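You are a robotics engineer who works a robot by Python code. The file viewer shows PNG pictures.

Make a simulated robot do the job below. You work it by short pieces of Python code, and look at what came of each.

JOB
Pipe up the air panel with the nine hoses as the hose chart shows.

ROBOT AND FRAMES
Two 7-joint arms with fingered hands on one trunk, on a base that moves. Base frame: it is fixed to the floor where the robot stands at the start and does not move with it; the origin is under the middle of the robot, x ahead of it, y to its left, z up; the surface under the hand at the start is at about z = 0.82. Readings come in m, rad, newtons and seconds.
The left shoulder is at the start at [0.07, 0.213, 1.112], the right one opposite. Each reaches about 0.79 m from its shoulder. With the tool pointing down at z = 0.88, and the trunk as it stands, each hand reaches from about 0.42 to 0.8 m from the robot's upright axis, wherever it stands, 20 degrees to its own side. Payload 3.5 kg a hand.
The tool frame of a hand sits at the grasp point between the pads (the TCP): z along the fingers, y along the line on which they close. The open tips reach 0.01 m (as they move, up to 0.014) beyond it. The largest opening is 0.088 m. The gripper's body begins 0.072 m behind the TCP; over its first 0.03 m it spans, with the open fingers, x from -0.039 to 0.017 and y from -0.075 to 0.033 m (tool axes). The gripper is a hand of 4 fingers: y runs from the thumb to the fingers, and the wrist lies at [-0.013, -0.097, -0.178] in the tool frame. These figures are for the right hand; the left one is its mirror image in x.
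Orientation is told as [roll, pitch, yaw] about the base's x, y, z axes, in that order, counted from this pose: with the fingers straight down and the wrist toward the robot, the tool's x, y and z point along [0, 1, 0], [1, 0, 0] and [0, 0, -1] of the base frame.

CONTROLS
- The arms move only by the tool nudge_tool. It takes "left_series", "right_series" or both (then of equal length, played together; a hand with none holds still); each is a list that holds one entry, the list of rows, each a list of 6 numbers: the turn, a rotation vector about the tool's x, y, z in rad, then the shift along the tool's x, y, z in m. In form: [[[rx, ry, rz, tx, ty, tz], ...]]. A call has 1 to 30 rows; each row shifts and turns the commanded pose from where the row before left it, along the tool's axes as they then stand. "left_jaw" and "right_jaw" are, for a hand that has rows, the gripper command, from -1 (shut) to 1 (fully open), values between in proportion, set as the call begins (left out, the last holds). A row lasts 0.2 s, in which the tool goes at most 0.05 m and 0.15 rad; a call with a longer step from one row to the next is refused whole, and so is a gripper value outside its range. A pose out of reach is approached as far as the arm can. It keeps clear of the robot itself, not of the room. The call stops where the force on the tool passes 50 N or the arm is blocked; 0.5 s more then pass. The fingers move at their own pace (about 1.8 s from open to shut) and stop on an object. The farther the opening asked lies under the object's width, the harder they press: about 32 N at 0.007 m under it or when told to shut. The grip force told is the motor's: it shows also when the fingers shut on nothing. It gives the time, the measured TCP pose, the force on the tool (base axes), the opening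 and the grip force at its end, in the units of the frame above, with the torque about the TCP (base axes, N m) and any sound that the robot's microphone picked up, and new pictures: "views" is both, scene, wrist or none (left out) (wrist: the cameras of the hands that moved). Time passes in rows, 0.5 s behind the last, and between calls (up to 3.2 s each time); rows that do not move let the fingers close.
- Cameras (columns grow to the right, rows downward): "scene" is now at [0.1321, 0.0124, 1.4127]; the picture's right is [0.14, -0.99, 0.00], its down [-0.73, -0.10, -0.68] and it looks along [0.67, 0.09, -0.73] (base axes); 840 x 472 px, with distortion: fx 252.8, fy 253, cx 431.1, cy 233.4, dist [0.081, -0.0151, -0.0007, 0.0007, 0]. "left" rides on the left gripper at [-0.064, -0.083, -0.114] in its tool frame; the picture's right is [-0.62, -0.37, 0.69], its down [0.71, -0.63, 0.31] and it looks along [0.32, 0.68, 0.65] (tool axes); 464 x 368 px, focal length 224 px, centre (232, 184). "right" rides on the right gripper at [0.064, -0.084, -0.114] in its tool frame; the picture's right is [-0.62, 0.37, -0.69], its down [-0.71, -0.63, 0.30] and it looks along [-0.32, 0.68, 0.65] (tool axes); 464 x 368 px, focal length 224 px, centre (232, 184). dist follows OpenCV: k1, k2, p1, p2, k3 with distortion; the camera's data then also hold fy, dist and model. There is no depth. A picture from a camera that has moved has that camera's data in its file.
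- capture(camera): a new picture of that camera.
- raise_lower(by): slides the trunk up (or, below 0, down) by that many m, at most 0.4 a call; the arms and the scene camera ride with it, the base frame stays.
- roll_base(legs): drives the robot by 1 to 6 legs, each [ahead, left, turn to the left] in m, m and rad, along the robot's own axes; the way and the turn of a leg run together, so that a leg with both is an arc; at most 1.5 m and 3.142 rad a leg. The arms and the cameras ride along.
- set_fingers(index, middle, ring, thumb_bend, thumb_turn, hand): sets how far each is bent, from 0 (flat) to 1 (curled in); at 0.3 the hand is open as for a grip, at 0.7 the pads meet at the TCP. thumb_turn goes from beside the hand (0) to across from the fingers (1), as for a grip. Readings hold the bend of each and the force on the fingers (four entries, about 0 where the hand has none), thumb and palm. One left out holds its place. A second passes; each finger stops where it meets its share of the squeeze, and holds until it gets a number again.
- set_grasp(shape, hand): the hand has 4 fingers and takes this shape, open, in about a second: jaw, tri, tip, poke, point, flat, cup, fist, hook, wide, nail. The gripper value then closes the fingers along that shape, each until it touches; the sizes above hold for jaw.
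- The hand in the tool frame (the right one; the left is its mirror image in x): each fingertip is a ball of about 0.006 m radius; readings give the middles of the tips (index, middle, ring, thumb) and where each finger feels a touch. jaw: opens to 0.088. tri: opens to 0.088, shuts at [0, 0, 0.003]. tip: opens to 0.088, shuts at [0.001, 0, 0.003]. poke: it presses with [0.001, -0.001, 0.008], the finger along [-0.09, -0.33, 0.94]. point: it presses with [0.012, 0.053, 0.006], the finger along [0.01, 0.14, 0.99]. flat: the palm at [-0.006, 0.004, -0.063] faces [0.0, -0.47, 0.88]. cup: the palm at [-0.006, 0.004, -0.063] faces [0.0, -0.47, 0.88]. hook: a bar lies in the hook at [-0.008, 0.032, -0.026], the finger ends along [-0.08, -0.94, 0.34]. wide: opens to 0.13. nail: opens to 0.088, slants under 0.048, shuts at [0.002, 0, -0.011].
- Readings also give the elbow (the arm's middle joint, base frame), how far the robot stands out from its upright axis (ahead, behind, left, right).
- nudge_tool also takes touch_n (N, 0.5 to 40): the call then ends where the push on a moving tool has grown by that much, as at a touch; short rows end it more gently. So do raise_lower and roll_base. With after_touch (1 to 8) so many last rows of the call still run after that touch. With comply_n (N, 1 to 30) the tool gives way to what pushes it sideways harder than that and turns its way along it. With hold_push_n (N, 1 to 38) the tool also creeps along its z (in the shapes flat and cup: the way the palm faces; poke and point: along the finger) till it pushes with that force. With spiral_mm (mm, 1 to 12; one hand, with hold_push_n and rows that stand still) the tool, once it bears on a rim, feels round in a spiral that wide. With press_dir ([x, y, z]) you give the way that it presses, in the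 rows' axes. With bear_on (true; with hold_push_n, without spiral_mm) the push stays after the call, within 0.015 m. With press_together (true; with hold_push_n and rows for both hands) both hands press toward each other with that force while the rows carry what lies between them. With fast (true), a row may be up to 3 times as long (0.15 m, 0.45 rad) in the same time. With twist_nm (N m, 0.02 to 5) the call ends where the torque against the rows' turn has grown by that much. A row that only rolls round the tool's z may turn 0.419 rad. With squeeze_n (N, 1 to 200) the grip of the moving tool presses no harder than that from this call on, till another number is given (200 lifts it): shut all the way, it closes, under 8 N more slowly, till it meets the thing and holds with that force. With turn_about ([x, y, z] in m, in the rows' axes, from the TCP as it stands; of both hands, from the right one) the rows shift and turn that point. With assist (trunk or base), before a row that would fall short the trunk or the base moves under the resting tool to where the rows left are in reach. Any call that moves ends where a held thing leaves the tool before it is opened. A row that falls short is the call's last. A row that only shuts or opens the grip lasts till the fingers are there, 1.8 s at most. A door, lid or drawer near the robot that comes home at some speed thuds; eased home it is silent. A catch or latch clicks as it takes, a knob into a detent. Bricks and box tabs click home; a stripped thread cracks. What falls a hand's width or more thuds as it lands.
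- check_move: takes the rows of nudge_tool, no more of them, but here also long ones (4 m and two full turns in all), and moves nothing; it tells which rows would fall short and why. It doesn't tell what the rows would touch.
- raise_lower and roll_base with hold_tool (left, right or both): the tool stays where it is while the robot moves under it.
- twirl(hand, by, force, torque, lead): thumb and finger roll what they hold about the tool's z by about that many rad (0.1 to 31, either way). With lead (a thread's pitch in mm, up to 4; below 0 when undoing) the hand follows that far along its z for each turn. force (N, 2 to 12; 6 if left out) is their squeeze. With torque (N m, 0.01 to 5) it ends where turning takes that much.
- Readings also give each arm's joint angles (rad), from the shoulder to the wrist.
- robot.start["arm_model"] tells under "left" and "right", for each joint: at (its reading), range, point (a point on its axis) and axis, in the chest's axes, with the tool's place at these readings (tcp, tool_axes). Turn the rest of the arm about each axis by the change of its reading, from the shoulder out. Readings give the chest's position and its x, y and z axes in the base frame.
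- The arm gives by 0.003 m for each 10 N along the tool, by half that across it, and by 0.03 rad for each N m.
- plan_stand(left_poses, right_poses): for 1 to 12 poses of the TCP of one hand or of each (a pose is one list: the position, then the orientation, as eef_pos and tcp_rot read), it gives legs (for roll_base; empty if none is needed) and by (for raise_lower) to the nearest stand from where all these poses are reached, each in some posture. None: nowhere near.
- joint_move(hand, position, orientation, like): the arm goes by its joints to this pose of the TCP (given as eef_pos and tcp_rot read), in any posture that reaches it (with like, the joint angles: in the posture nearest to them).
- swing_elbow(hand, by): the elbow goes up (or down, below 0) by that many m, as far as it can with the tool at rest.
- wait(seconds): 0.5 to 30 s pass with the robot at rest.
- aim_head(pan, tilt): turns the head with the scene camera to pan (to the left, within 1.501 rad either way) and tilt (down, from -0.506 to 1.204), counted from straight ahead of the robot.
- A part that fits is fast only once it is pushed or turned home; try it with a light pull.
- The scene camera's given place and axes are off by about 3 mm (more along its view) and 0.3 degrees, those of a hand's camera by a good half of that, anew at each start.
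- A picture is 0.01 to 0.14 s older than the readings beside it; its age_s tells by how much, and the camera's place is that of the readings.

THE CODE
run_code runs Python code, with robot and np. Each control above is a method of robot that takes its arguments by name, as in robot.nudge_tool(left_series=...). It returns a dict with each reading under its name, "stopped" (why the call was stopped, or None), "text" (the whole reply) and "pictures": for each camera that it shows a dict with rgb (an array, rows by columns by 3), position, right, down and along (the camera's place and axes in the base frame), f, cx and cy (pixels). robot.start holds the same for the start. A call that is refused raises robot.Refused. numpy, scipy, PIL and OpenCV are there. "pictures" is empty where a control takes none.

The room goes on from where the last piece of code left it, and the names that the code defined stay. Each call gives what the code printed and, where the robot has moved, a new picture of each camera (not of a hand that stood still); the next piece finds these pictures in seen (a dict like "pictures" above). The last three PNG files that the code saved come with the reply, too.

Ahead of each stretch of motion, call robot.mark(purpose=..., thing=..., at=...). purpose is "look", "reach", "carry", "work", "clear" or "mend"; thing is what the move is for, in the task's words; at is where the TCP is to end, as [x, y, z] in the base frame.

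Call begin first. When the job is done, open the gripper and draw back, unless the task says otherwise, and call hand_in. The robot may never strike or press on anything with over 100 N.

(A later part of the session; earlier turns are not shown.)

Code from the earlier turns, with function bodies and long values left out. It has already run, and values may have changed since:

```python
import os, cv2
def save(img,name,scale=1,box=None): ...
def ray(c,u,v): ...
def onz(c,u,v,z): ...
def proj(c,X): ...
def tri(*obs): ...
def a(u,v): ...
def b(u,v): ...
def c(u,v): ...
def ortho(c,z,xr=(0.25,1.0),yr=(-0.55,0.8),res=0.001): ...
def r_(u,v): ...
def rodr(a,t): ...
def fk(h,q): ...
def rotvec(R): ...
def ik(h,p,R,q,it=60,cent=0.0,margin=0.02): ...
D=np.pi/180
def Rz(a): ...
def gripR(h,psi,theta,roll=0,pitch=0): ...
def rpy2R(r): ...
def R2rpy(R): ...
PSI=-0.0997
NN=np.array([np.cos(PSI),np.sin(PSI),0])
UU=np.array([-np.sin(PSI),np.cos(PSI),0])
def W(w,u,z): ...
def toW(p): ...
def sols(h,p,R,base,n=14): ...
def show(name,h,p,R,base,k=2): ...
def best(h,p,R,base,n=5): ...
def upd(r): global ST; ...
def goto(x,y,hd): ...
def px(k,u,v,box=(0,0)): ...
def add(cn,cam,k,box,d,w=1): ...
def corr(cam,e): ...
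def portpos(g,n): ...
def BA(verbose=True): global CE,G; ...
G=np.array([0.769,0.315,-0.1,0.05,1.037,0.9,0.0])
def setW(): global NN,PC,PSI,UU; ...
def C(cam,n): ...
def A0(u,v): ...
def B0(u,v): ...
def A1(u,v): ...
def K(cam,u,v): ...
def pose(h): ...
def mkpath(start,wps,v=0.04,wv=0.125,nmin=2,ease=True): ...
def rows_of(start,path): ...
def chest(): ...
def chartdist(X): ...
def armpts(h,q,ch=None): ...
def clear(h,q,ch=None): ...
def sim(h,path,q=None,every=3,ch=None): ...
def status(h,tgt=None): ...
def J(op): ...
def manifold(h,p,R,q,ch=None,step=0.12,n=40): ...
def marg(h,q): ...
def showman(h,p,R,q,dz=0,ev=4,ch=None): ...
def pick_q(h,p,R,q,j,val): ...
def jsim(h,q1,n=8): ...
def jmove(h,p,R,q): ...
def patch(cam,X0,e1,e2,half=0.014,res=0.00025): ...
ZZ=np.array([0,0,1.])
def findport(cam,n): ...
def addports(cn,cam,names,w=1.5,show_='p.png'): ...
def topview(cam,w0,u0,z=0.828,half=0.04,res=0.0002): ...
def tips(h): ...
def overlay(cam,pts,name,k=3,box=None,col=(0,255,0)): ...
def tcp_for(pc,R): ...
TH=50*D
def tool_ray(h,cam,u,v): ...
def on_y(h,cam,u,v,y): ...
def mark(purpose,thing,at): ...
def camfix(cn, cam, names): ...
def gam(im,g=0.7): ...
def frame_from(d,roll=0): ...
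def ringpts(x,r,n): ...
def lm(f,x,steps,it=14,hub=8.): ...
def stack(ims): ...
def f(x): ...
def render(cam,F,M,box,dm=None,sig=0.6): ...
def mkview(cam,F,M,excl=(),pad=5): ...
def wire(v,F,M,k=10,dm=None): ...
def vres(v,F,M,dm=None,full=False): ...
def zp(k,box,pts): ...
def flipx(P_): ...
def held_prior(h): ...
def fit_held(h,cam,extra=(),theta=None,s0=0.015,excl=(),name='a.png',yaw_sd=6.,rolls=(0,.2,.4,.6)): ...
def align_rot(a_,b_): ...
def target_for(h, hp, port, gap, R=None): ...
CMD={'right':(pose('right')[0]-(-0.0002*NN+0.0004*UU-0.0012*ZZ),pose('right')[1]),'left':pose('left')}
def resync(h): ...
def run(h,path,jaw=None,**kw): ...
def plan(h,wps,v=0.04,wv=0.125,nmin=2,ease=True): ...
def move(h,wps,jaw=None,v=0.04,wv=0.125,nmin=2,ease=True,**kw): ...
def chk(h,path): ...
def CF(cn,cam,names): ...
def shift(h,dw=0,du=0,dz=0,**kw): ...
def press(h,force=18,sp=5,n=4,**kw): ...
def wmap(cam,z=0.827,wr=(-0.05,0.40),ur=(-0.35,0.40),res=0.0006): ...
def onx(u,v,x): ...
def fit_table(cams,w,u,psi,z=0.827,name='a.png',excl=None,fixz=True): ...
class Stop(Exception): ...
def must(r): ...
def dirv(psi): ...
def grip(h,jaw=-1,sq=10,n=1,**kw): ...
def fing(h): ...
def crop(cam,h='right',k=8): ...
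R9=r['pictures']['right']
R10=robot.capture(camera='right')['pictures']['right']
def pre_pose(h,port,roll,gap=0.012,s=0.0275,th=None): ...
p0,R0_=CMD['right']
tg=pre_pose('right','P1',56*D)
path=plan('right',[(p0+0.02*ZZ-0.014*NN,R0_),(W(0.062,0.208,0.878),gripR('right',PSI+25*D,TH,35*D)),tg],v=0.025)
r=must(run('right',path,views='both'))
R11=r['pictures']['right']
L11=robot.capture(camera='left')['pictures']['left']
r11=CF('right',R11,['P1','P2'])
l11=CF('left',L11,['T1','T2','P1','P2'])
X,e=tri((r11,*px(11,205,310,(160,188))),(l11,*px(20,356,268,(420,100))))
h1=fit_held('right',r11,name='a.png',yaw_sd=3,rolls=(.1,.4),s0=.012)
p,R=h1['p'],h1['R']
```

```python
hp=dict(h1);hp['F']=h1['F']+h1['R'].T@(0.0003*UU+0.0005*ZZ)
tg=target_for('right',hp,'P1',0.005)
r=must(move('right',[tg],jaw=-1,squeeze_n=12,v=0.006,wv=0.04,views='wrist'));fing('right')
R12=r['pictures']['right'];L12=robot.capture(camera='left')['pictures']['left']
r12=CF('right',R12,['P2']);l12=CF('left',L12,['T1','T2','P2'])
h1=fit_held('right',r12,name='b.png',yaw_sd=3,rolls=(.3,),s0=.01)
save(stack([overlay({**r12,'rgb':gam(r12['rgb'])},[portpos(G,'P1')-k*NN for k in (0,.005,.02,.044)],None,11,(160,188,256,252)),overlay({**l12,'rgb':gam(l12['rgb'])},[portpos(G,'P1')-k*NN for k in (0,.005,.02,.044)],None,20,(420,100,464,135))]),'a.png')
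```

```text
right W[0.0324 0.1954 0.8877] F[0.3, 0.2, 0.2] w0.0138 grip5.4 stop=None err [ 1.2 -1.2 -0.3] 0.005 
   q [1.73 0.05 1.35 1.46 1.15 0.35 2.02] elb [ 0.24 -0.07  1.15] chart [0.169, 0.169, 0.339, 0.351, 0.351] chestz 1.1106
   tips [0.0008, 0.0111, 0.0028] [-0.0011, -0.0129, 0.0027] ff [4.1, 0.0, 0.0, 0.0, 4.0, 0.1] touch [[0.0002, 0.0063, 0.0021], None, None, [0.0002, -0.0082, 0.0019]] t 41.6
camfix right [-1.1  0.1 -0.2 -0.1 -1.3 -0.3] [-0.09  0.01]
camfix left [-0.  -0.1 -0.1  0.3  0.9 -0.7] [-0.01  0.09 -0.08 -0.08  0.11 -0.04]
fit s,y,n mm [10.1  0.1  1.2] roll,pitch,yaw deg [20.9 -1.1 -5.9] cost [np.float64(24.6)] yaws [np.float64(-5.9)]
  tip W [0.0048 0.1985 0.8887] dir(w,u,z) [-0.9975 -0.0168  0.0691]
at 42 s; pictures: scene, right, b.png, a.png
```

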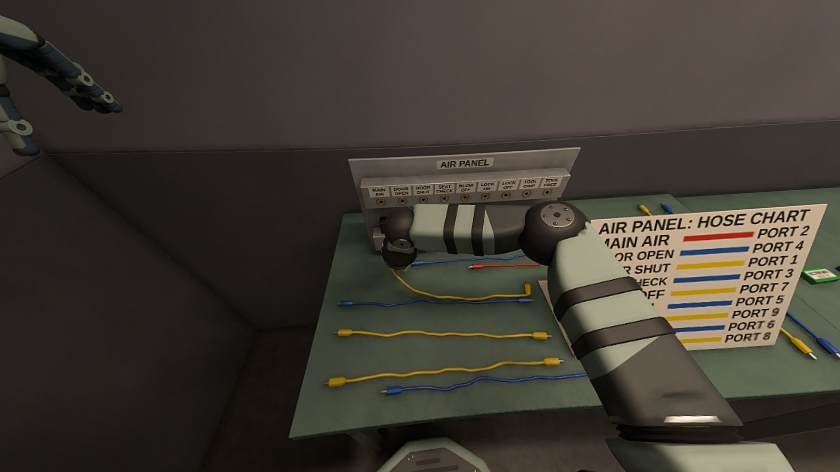

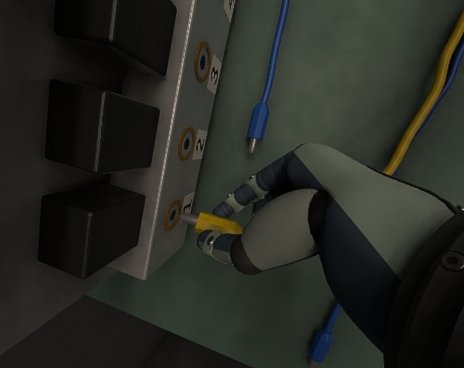

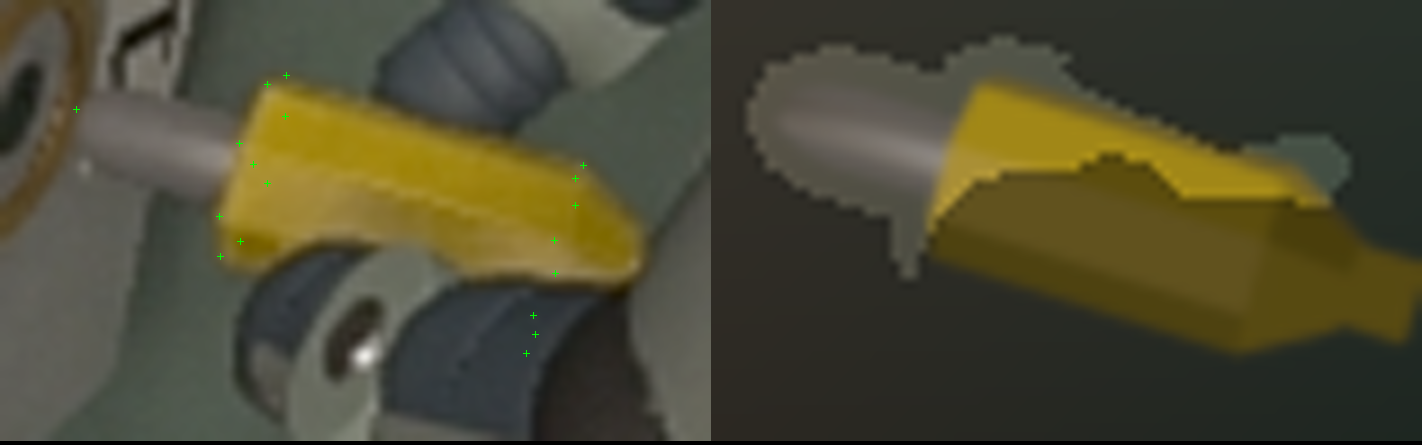

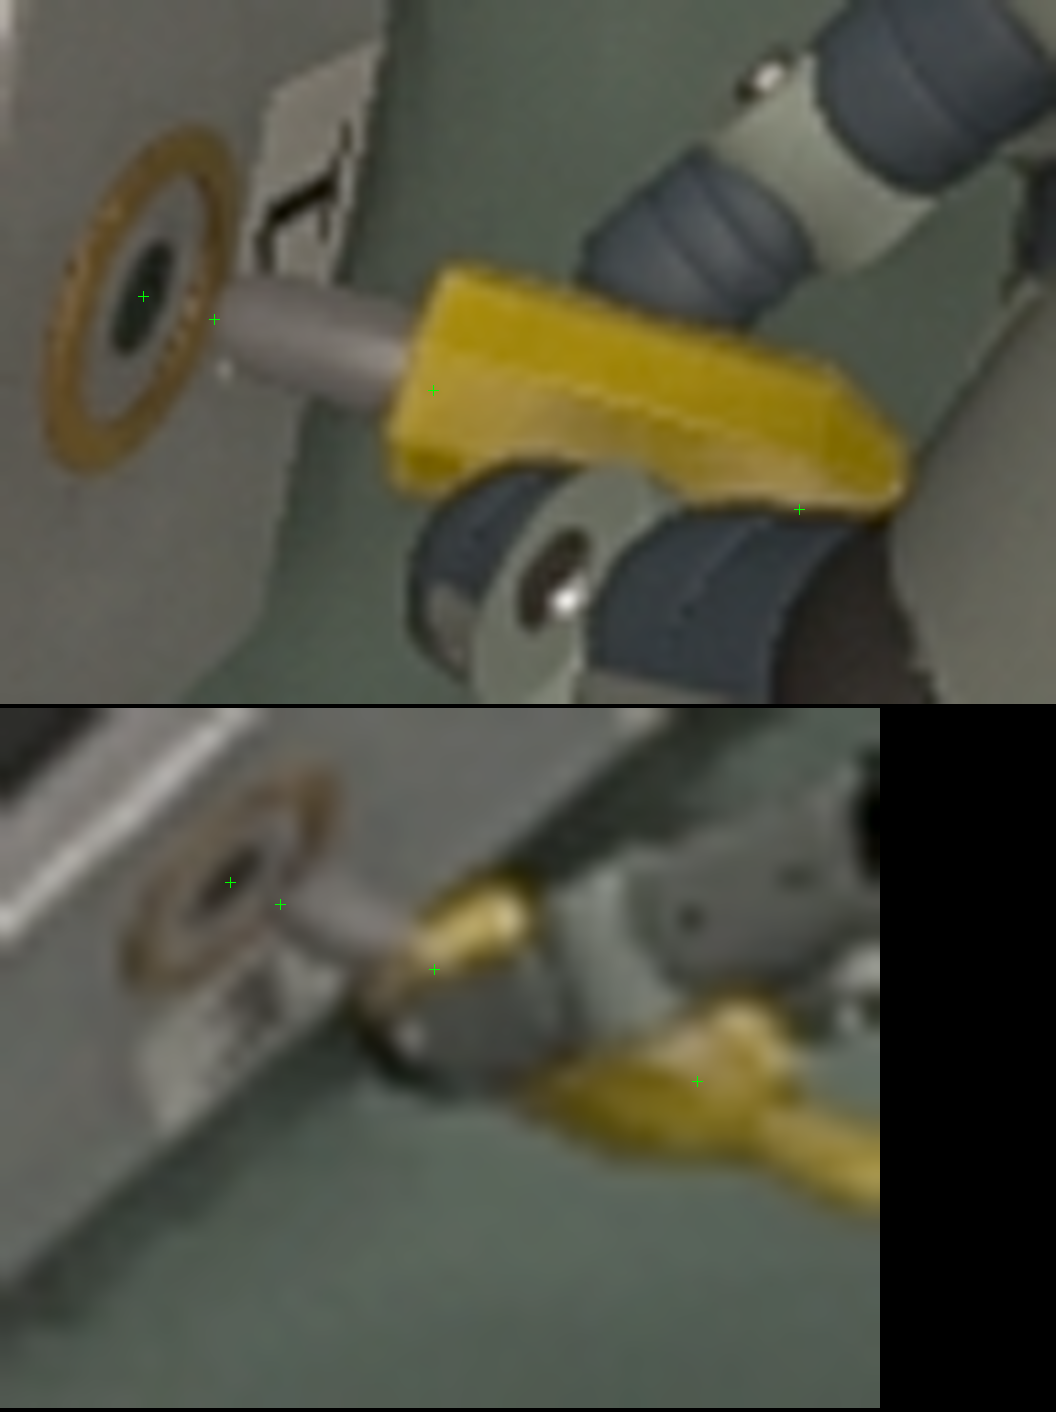

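```python
mark('work','push yellow hose into port 1',pose('right')[0]+0.02*NN)
p0,R0_=CMD['right']
r=move('right',[(p0+0.003*NN+0.0007*UU,R0_),(p0+0.022*NN+0.0007*UU,R0_)],jaw=-1,squeeze_n=20,v=0.0025,ease=False,touch_n=6,views='wrist');fing('right')
R13=r['pictures']['right'];L13=robot.capture(camera='left')['pictures']['left']
save(stack([crop(R13,k=11),cv2.resize(gam(L13['rgb'][100:135,420:464]),None,fx=20,fy=20,interpolation=2)]),'a.png');print(r['text'][:300])
```

```text
right W[0.0229 0.1971 0.8888] F[-1.7, -0.3, -0.4] w0.0084 grip16.9 stop=stopped in row 7 (right hand): the force on the tool changed by as much as was asked; the commanded pose now lies on the row's line, as far along as the tool got err [13.5  0.   0.8] 0.003 
   q [1.72 0.04 1.34 1.41 1.13 0.33 1.98] elb [ 0.25 -0.07  1.15] chart [0.172, 0.172, 0.339, 0.353, 0.355] chestz 1.1106
   tips [0.0019, 0.0095, 0.0033] [-0.0021, -0.0102, 0.0018] ff [16.7, 0.0, 0.1, 0.0, 15.8, 0.0] touch [[0.0019, 0.0072, 0.003], None, None, [-0.0009, -0.007, 0.0027]] t 43.5
time: 43.5
left_eef_pos: [0.6614, 0.7985, 1.2831]
left_tcp_rot: [-0.001, 0.003, -0.092]
left_contact_force: [-0.2, 0.0, 0.5]
left_wrist_torque: [-0.02, -0.03, 0.02]
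left_width: 0.0879
left_grip_force: 0.0
left_shape: jaw
left_bend: [0.3, 0.3, 0.3, 0.3, 0.97]
left_finger forces: [0.0, 0.1, 0.1, 0.0,
at 44 s; pictures: scene, right, a.png
```

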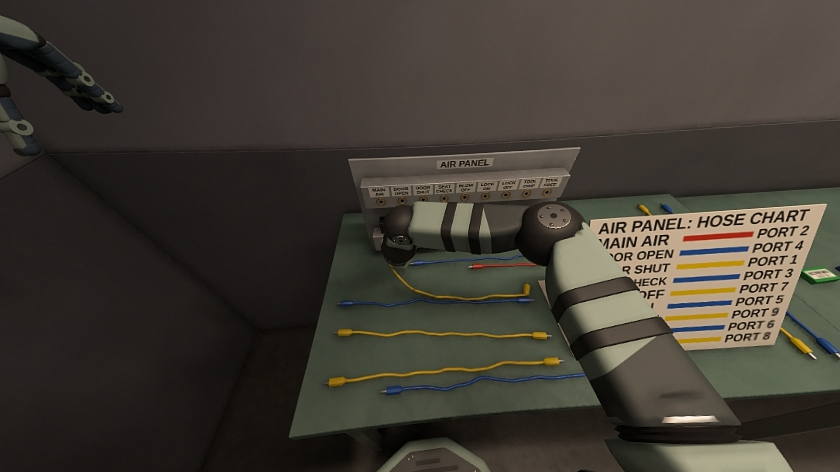

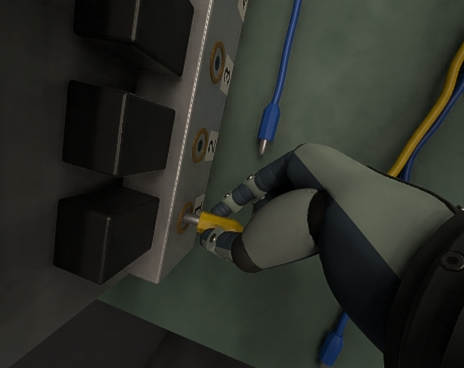

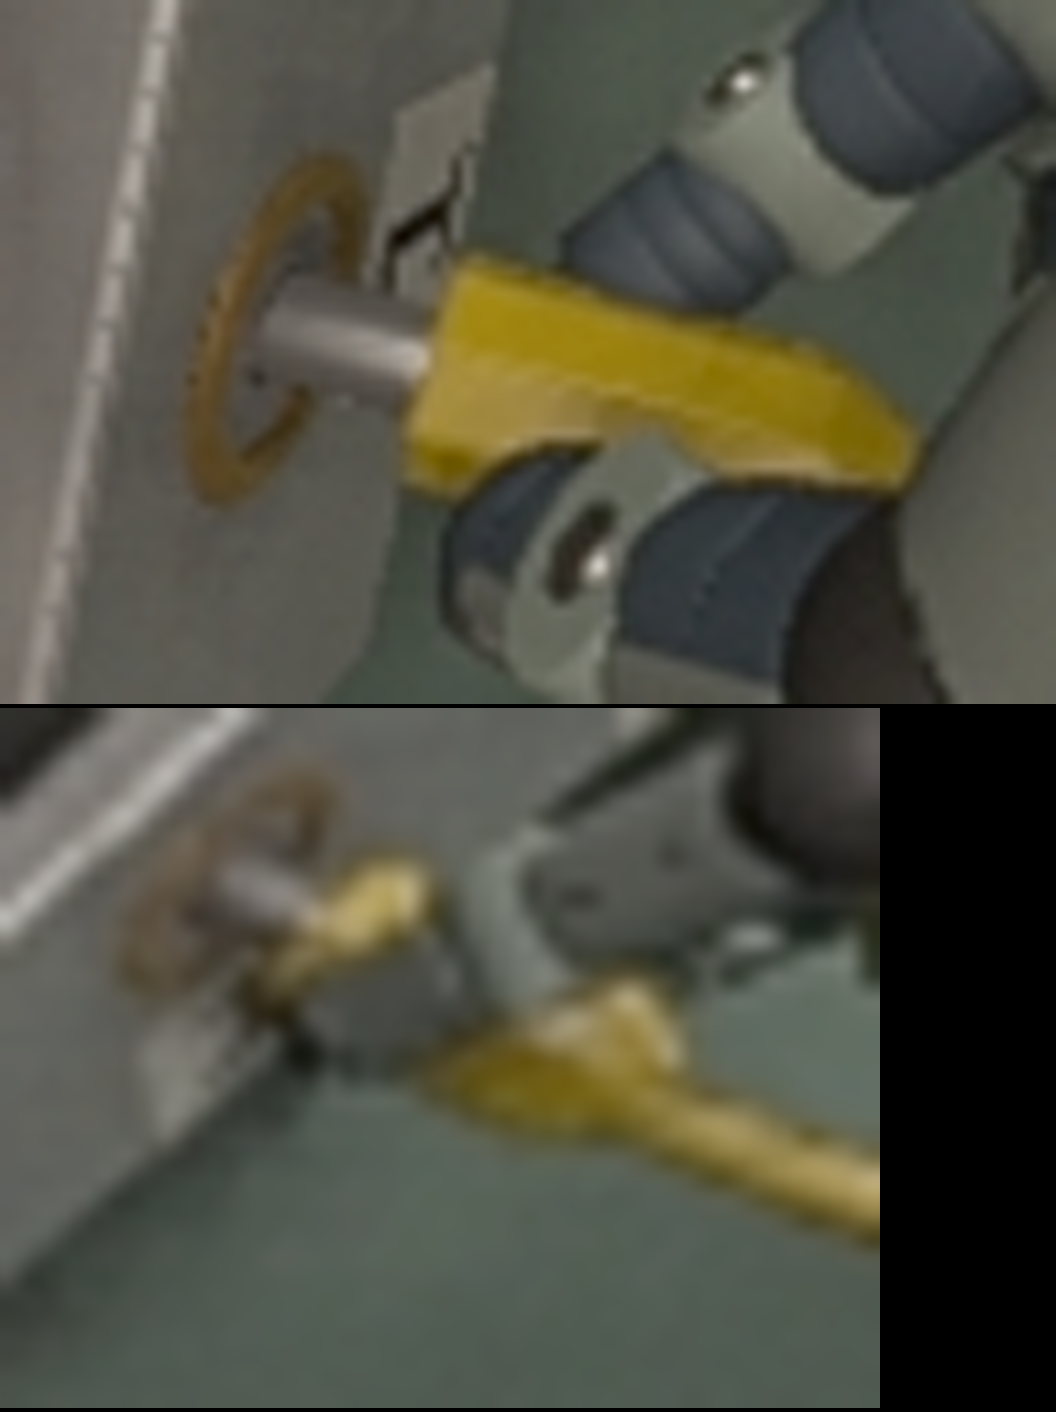

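```python
r=press('right',force=14,sp=3,squeeze_n=16);fing('right')
R14=r['pictures']['right'];L14=robot.capture(camera='left')['pictures']['left']
save(stack([crop(R14,k=11),cv2.resize(gam(L14['rgb'][100:135,420:464]),None,fx=20,fy=20,interpolation=2)]),'a.png')
```

```text
right W[0.0176 0.1913 0.8848] F[-6.4, 0.6, 1.2] w0.0034 grip16.7 stop=None 
   q [1.72 0.07 1.32 1.41 1.08 0.3  1.93] elb [ 0.24 -0.08  1.15] chart [0.164, 0.164, 0.325, 0.342, 0.349] chestz 1.1109
   moved mm [-5.3 -5.8 -4. ] t 60.5 meanF [-6.33, 0.52, 0.52]
   extra: ['the right tool went since the first touch: [0.0036, -0.007, -0.0028]']
   tips [0.0012, 0.007, 0.0037] [-0.0067, -0.0108, 0.0018] ff [15.0, 0.0, 0.1, 0.1, 18.4, 0.0] touch [[0.0006, 0.0039, 0.0032], None, None, [-0.0056, -0.0077, 0.0021]] t 60.5
at 61 s; pictures: scene, right, a.png
```

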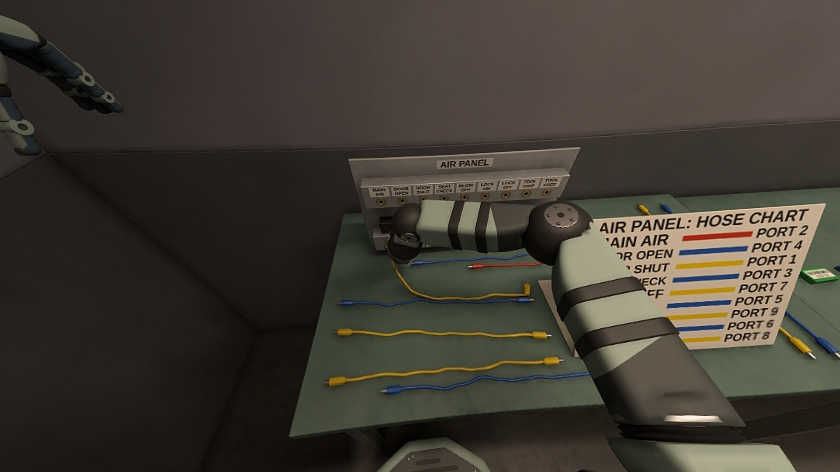

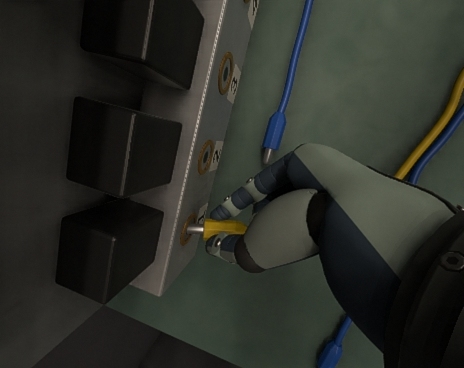

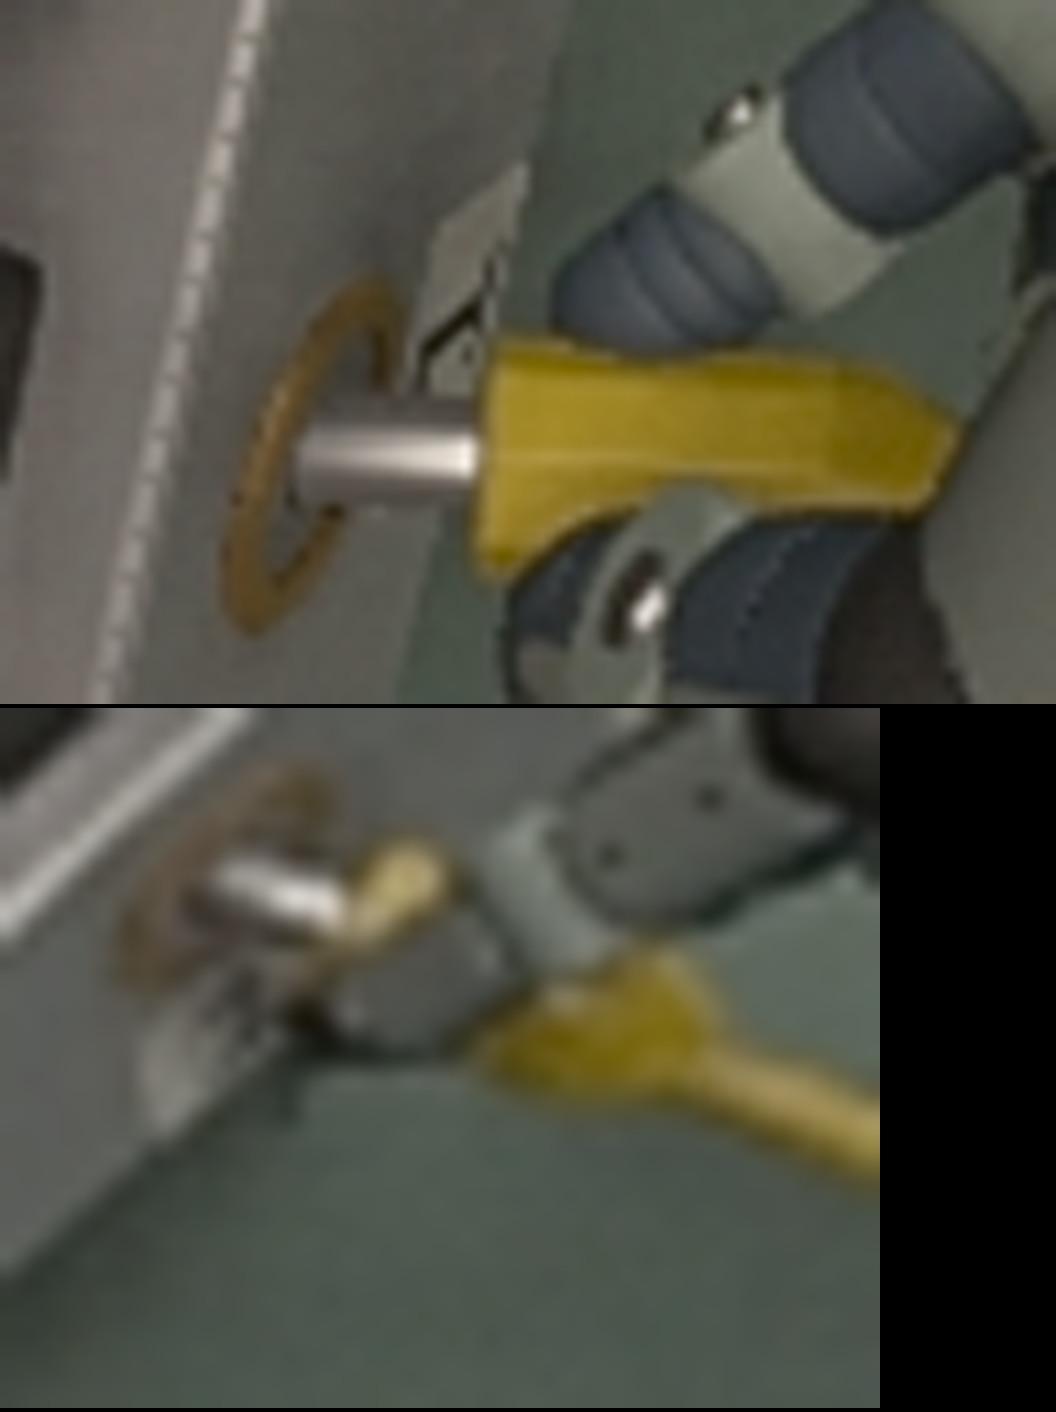

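```python
mark('mend','straighten yellow plug in port 1',W(0.022,0.197,0.8888))
r=shift('right',dw=0.004,du=0.006,dz=0.004,v=0.003,jaw=-1,squeeze_n=11,views='wrist');fing('right')
def look(h='right',two=True,name='a.png'):
    a_=robot.capture(camera=h)['pictures'][h];ims=[crop(a_,h,k=11)]
    if two:
        b_=robot.capture(camera='left')['pictures']['left'];ims.append(cv2.resize(gam(b_['rgb'][100:135,420:464]),None,fx=20,fy=20,interpolation=2))
    save(stack(ims),name);return (a_,b_) if two else a_
R15,L15=look()
```

```text
right W[0.0216 0.1949 0.8872] F[-4.1, -1.4, -1.2] w0.0038 grip10.8 stop=None err [ 0.  -2.4 -1.6] 0.006 
   q [1.73 0.06 1.32 1.42 1.1  0.3  1.95] elb [ 0.25 -0.08  1.15] chart [0.167, 0.167, 0.331, 0.346, 0.352] chestz 1.1101
   tips [0.0034, 0.0092, 0.0045] [-0.0033, -0.0096, 0.0013] ff [15.0, 0.1, 0.0, 0.0, 14.2, 0.0] touch [[0.0026, 0.0076, 0.0039], None, None, [-0.0011, -0.0057, 0.0034]] t 61.8
at 62 s; pictures: scene, right, a.png
```

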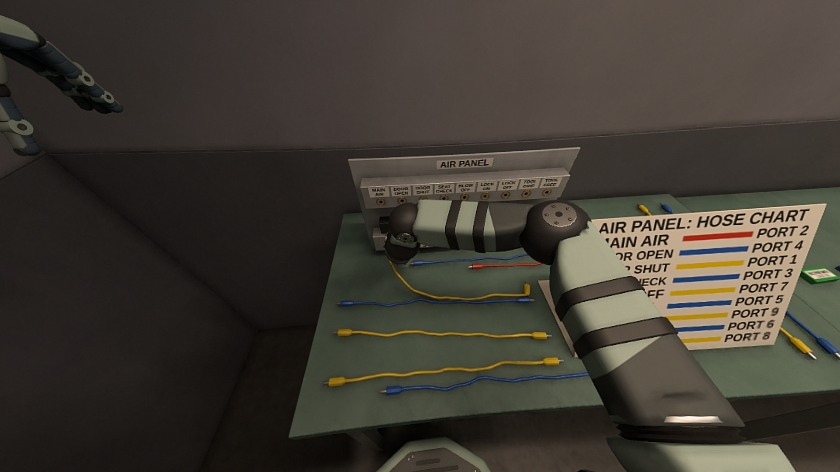

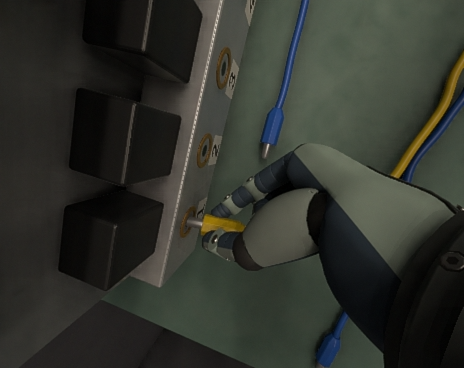

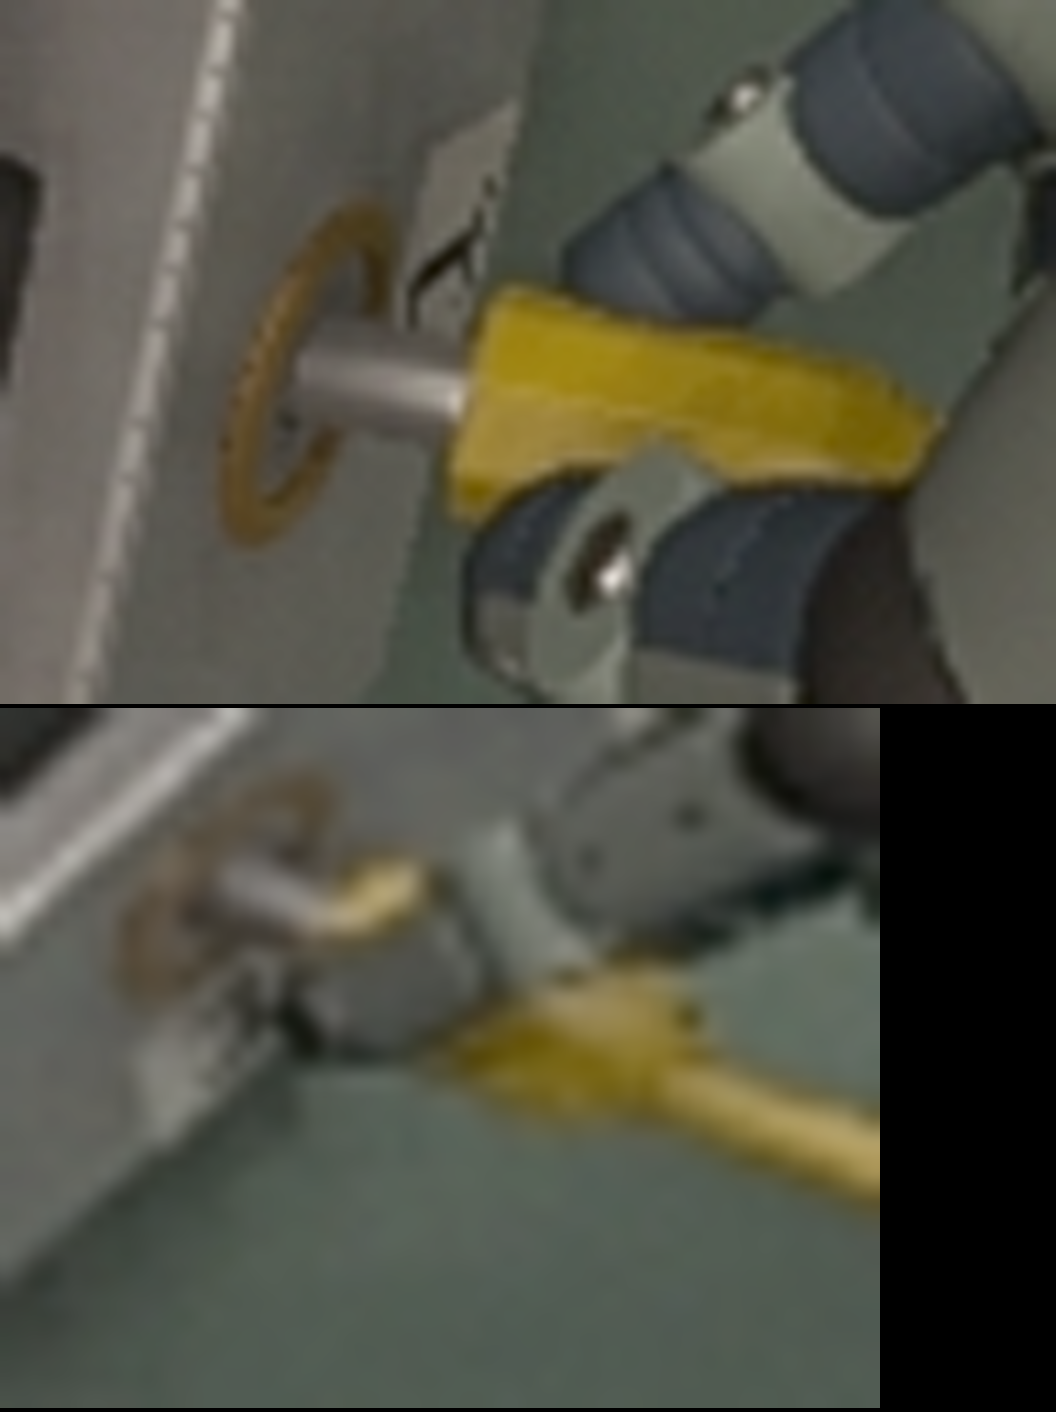

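```python
def circ(port,r_,w=0,n=24): t=np.arange(n)*2*np.pi/n;return portpos(G,port)-w*NN+r_*(np.outer(np.cos(t),UU)+np.outer(np.sin(t),ZZ))
def ovl(cam,port,k,box):
    im=cv2.resize(gam(cam['rgb'][box[1]:box[3],box[0]:box[2]]),None,fx=k,fy=k,interpolation=cv2.INTER_CUBIC)
    for pts,col in ((circ(port,.00375),(0,255,0)),(circ(port,.0115),(0,255,0)),(circ(port,.0073,.011),(0,255,255)),(circ(port,.0073,.035),(0,255,255))):
        for u,v in proj(cam,pts): cv2.circle(im,(int(round((u-box[0]+.5)*k-.5)),int(round((v-box[1]+.5)*k-.5))),1,col,-1)
    return im
r15=CF('right',R15,['P2']);l15=CF('left',L15,['T1','T2','P2']);r13=CF('right',R13,['P2']);l13=CF('left',L13,['T1','T2','P2'])
save(stack([ovl(r13,'P1',14,(170,198,250,242)),ovl(r15,'P1',14,(170,198,250,242))]),'a.png');save(stack([ovl(l13,'P1',24,(422,100,464,125)),ovl(l15,'P1',24,(422,100,464,125))]),'b.png')
h1=fit_held('right',r15,name='c.png',yaw_sd=10,rolls=(.3,),s0=.008,excl=[zp(11,(160,188),[(0,0),(345,0),(345,700),(0,700)])])
```

```text
camfix right [-0.   0.3  0.  -0.4 -0.  -0.1] [-0.    0.03]
camfix left [-0.3  0.   0.2 -0.5 -0.5 -0.9] [-0.06  0.14 -0.09 -0.08  0.12 -0.05]
camfix right [-0.2  0.5  0.1 -0.6 -0.3 -0.1] [-0.02  0.04]
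camfix left [-0.1 -0.1  0.   0.1  0.9 -0.9] [-0.    0.07 -0.13 -0.02  0.15 -0.08]
fit s,y,n mm [ 8.2 -0.   1.3] roll,pitch,yaw deg [ 17.6 -25.9   8.2] cost [np.float64(37.0)] yaws [np.float64(8.2)]
  tip W [-0.0008  0.2034  0.8771] dir(w,u,z) [-0.8997  0.2292 -0.3715]
at 62 s; pictures: a.png, b.png, c.png
```

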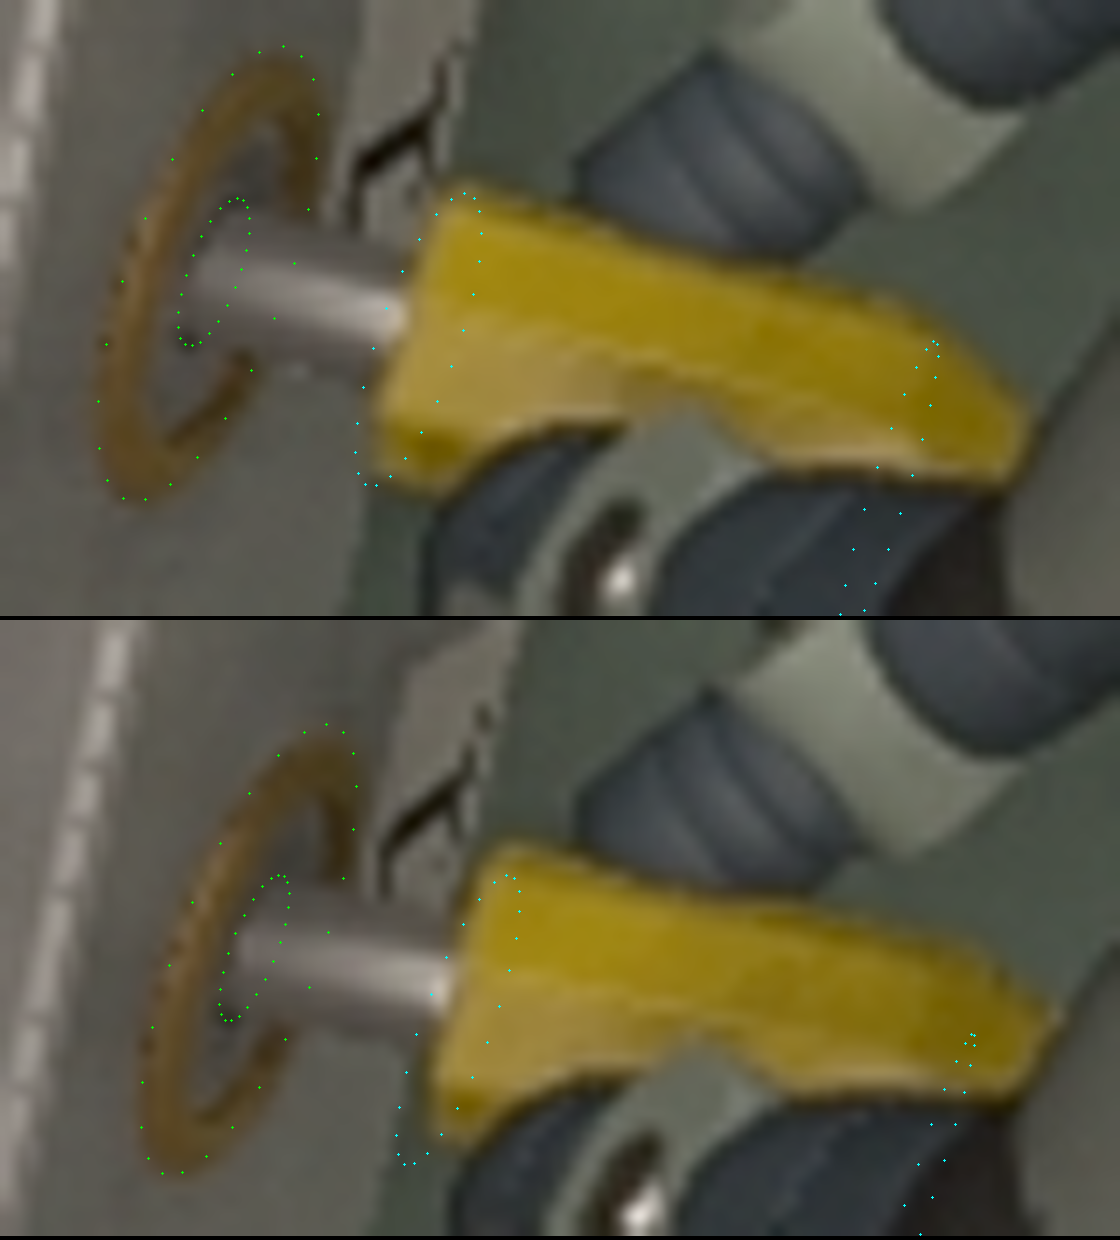

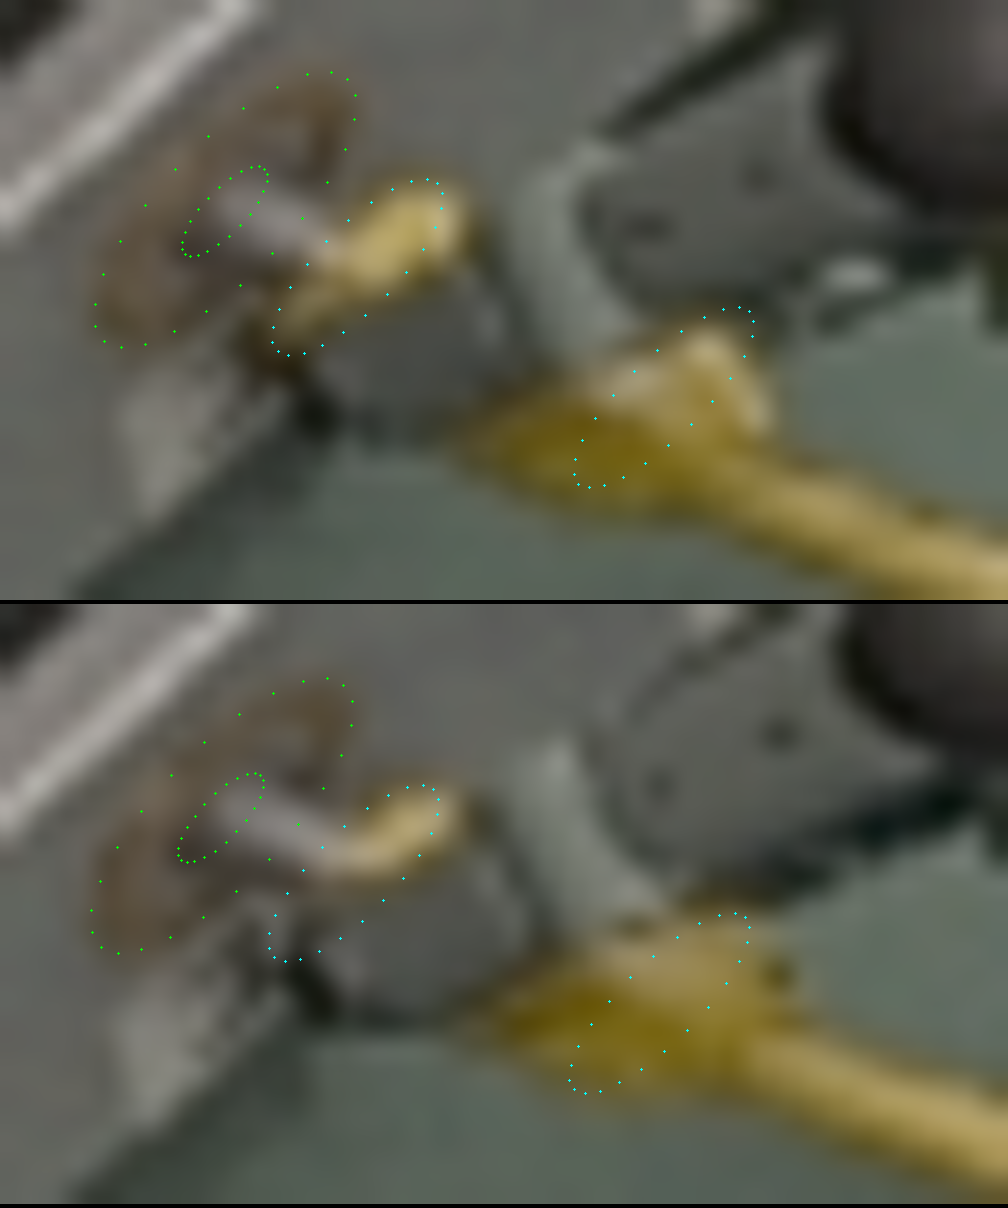

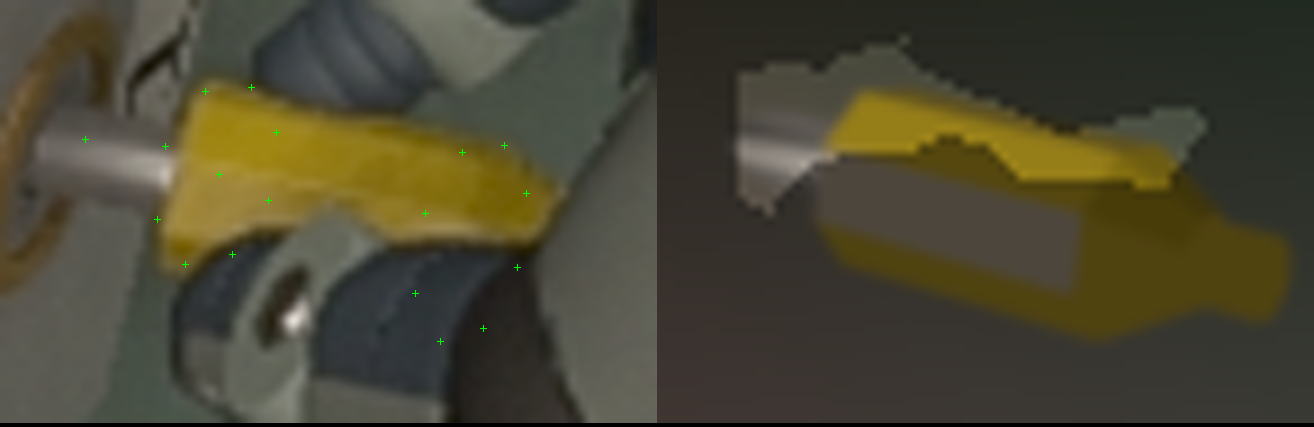

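```python
r=must(shift('right',dw=0.001,du=0.0012,dz=0.004,v=0.002));fing('right')
def axis_views(port='P1',refs=('P2',)):
    a_=robot.capture(camera='right')['pictures']['right'];b_=robot.capture(camera='left')['pictures']['left']
    save(stack([ovl(CF('right',a_,list(refs)),port,14,(170,198,250,242)),ovl(CF('left',b_,['T1','T2','P2']),port,24,(422,100,464,125))]),'a.png')
axis_views()
```

```text
right W[0.0199 0.1945 0.8917] F[-4.0, -1.7, -2.3] w0.0042 grip10.7 stop=None err [-2.6 -4.  -1.1] 0.007 
   q [1.74 0.05 1.33 1.41 1.11 0.3  1.95] elb [ 0.24 -0.07  1.15] chart [0.17, 0.17, 0.333, 0.348, 0.353] chestz 1.1101
   tips [0.0005, 0.0104, 0.0037] [-0.0033, -0.0096, 0.0013] ff [14.2, 0.0, 0.0, 0.0, 10.9, 0.0] touch [[0.0001, 0.0071, 0.0037], None, None, [-0.003, -0.0058, 0.0022]] t 62.8
camfix right [ 0.4 -0.7 -0.1  0.8  0.4  0.2] [ 0.03 -0.06]
camfix left [-0.3 -0.   0.2 -0.3 -0.4 -0.9] [-0.01  0.1  -0.12 -0.06  0.11 -0.05]
at 63 s; pictures: scene, a.png
```

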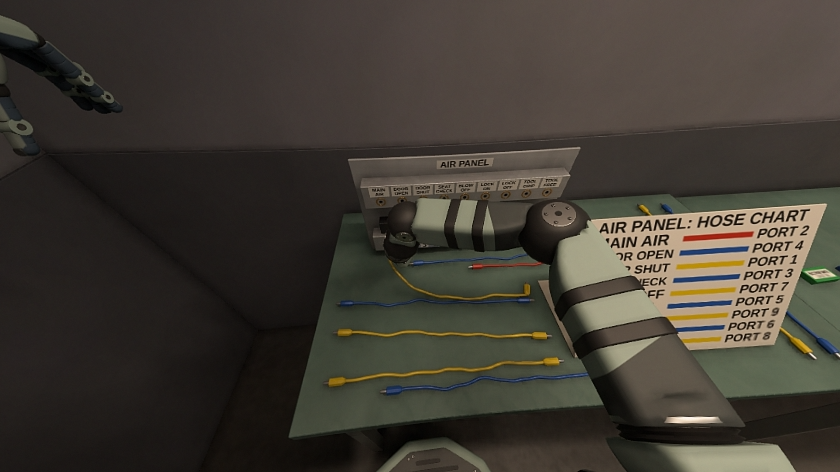

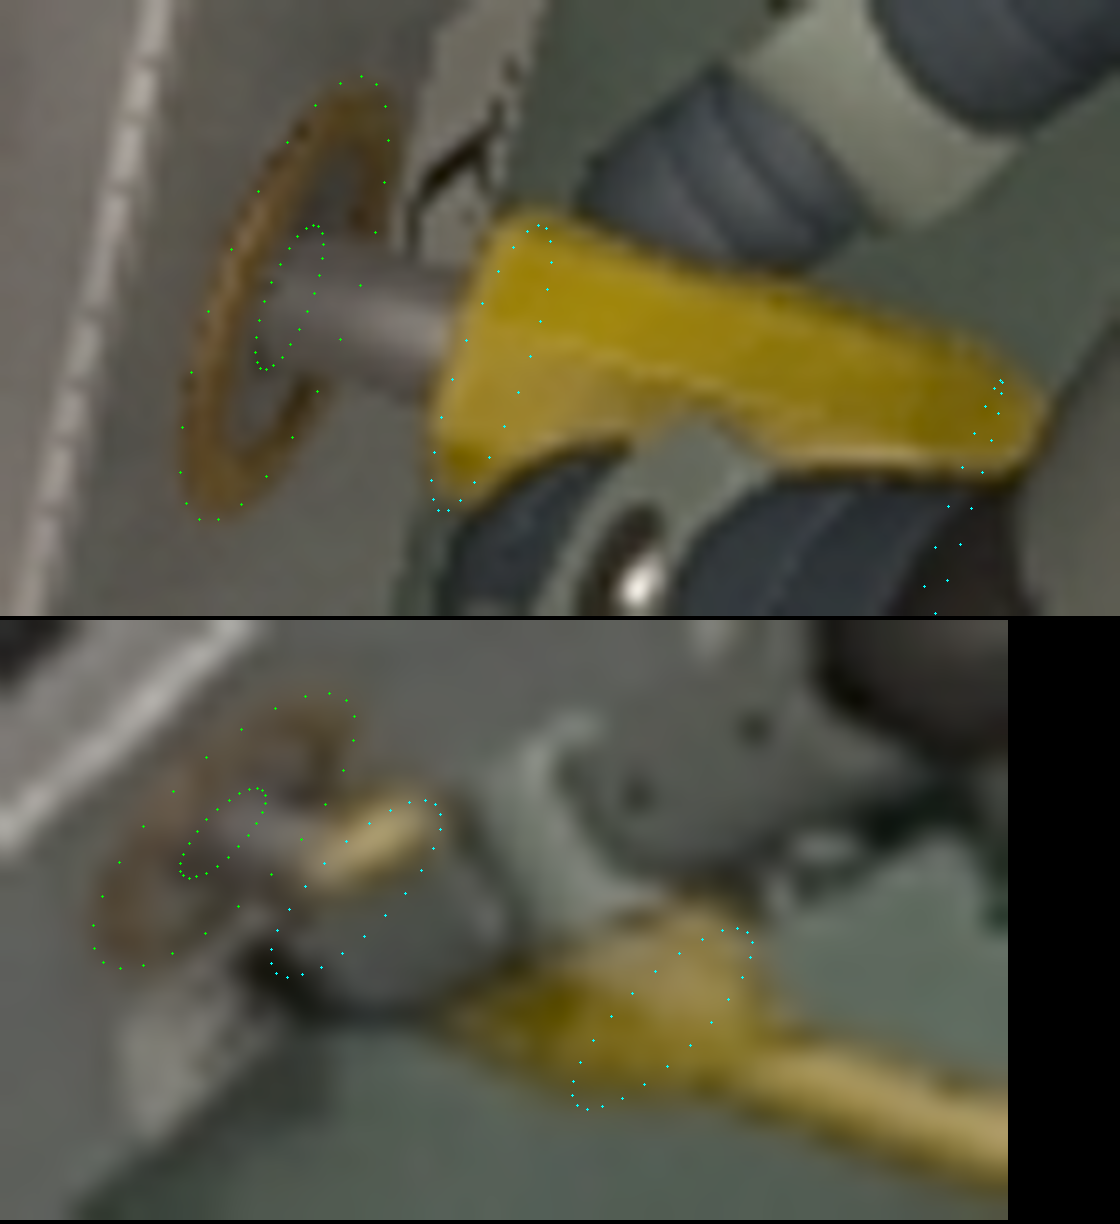

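```python
mark('work','push yellow hose into port 1',W(0.010,0.196,0.891))
def extra(r): print('   extra:',[l for l in r['text'].split('\n') if not any(l.startswith(x) for x in ('left','right','time','trunk','robot x','stands','chest','head'))])
r=shift('right',dw=-0.014,du=0.0005,v=0.002,ease=False,touch_n=14);fing('right');extra(r)
axis_views()
```

```text
right W[0.0112 0.195  0.893 ] F[-14.3, -0.5, -0.7] w0.0049 grip11.1 stop=None err [ 2.7 -4.   0.2] 0.007 
   q [1.74 0.04 1.32 1.35 1.09 0.26 1.9 ] elb [ 0.25 -0.07  1.15] chart [0.173, 0.173, 0.332, 0.348, 0.356] chestz 1.11
   tips [-0.0004, 0.0098, 0.0035] [-0.0055, -0.0086, 0.0007] ff [13.9, 0.0, 0.1, 0.0, 12.7, 0.0] touch [[0.0006, 0.0065, 0.0042], None, None, [-0.0063, -0.005, 0.002]] t 64.8
   extra: []
camfix right [-1.   1.   0.1 -1.2 -1.2 -0.2] [-0.08  0.08]
camfix left [-0.2 -0.2  0.1  0.3 -0.4 -1. ] [ 0.05 -0.07 -0.14  0.01  0.07  0.01]
at 65 s; pictures: scene, right, a.png
```

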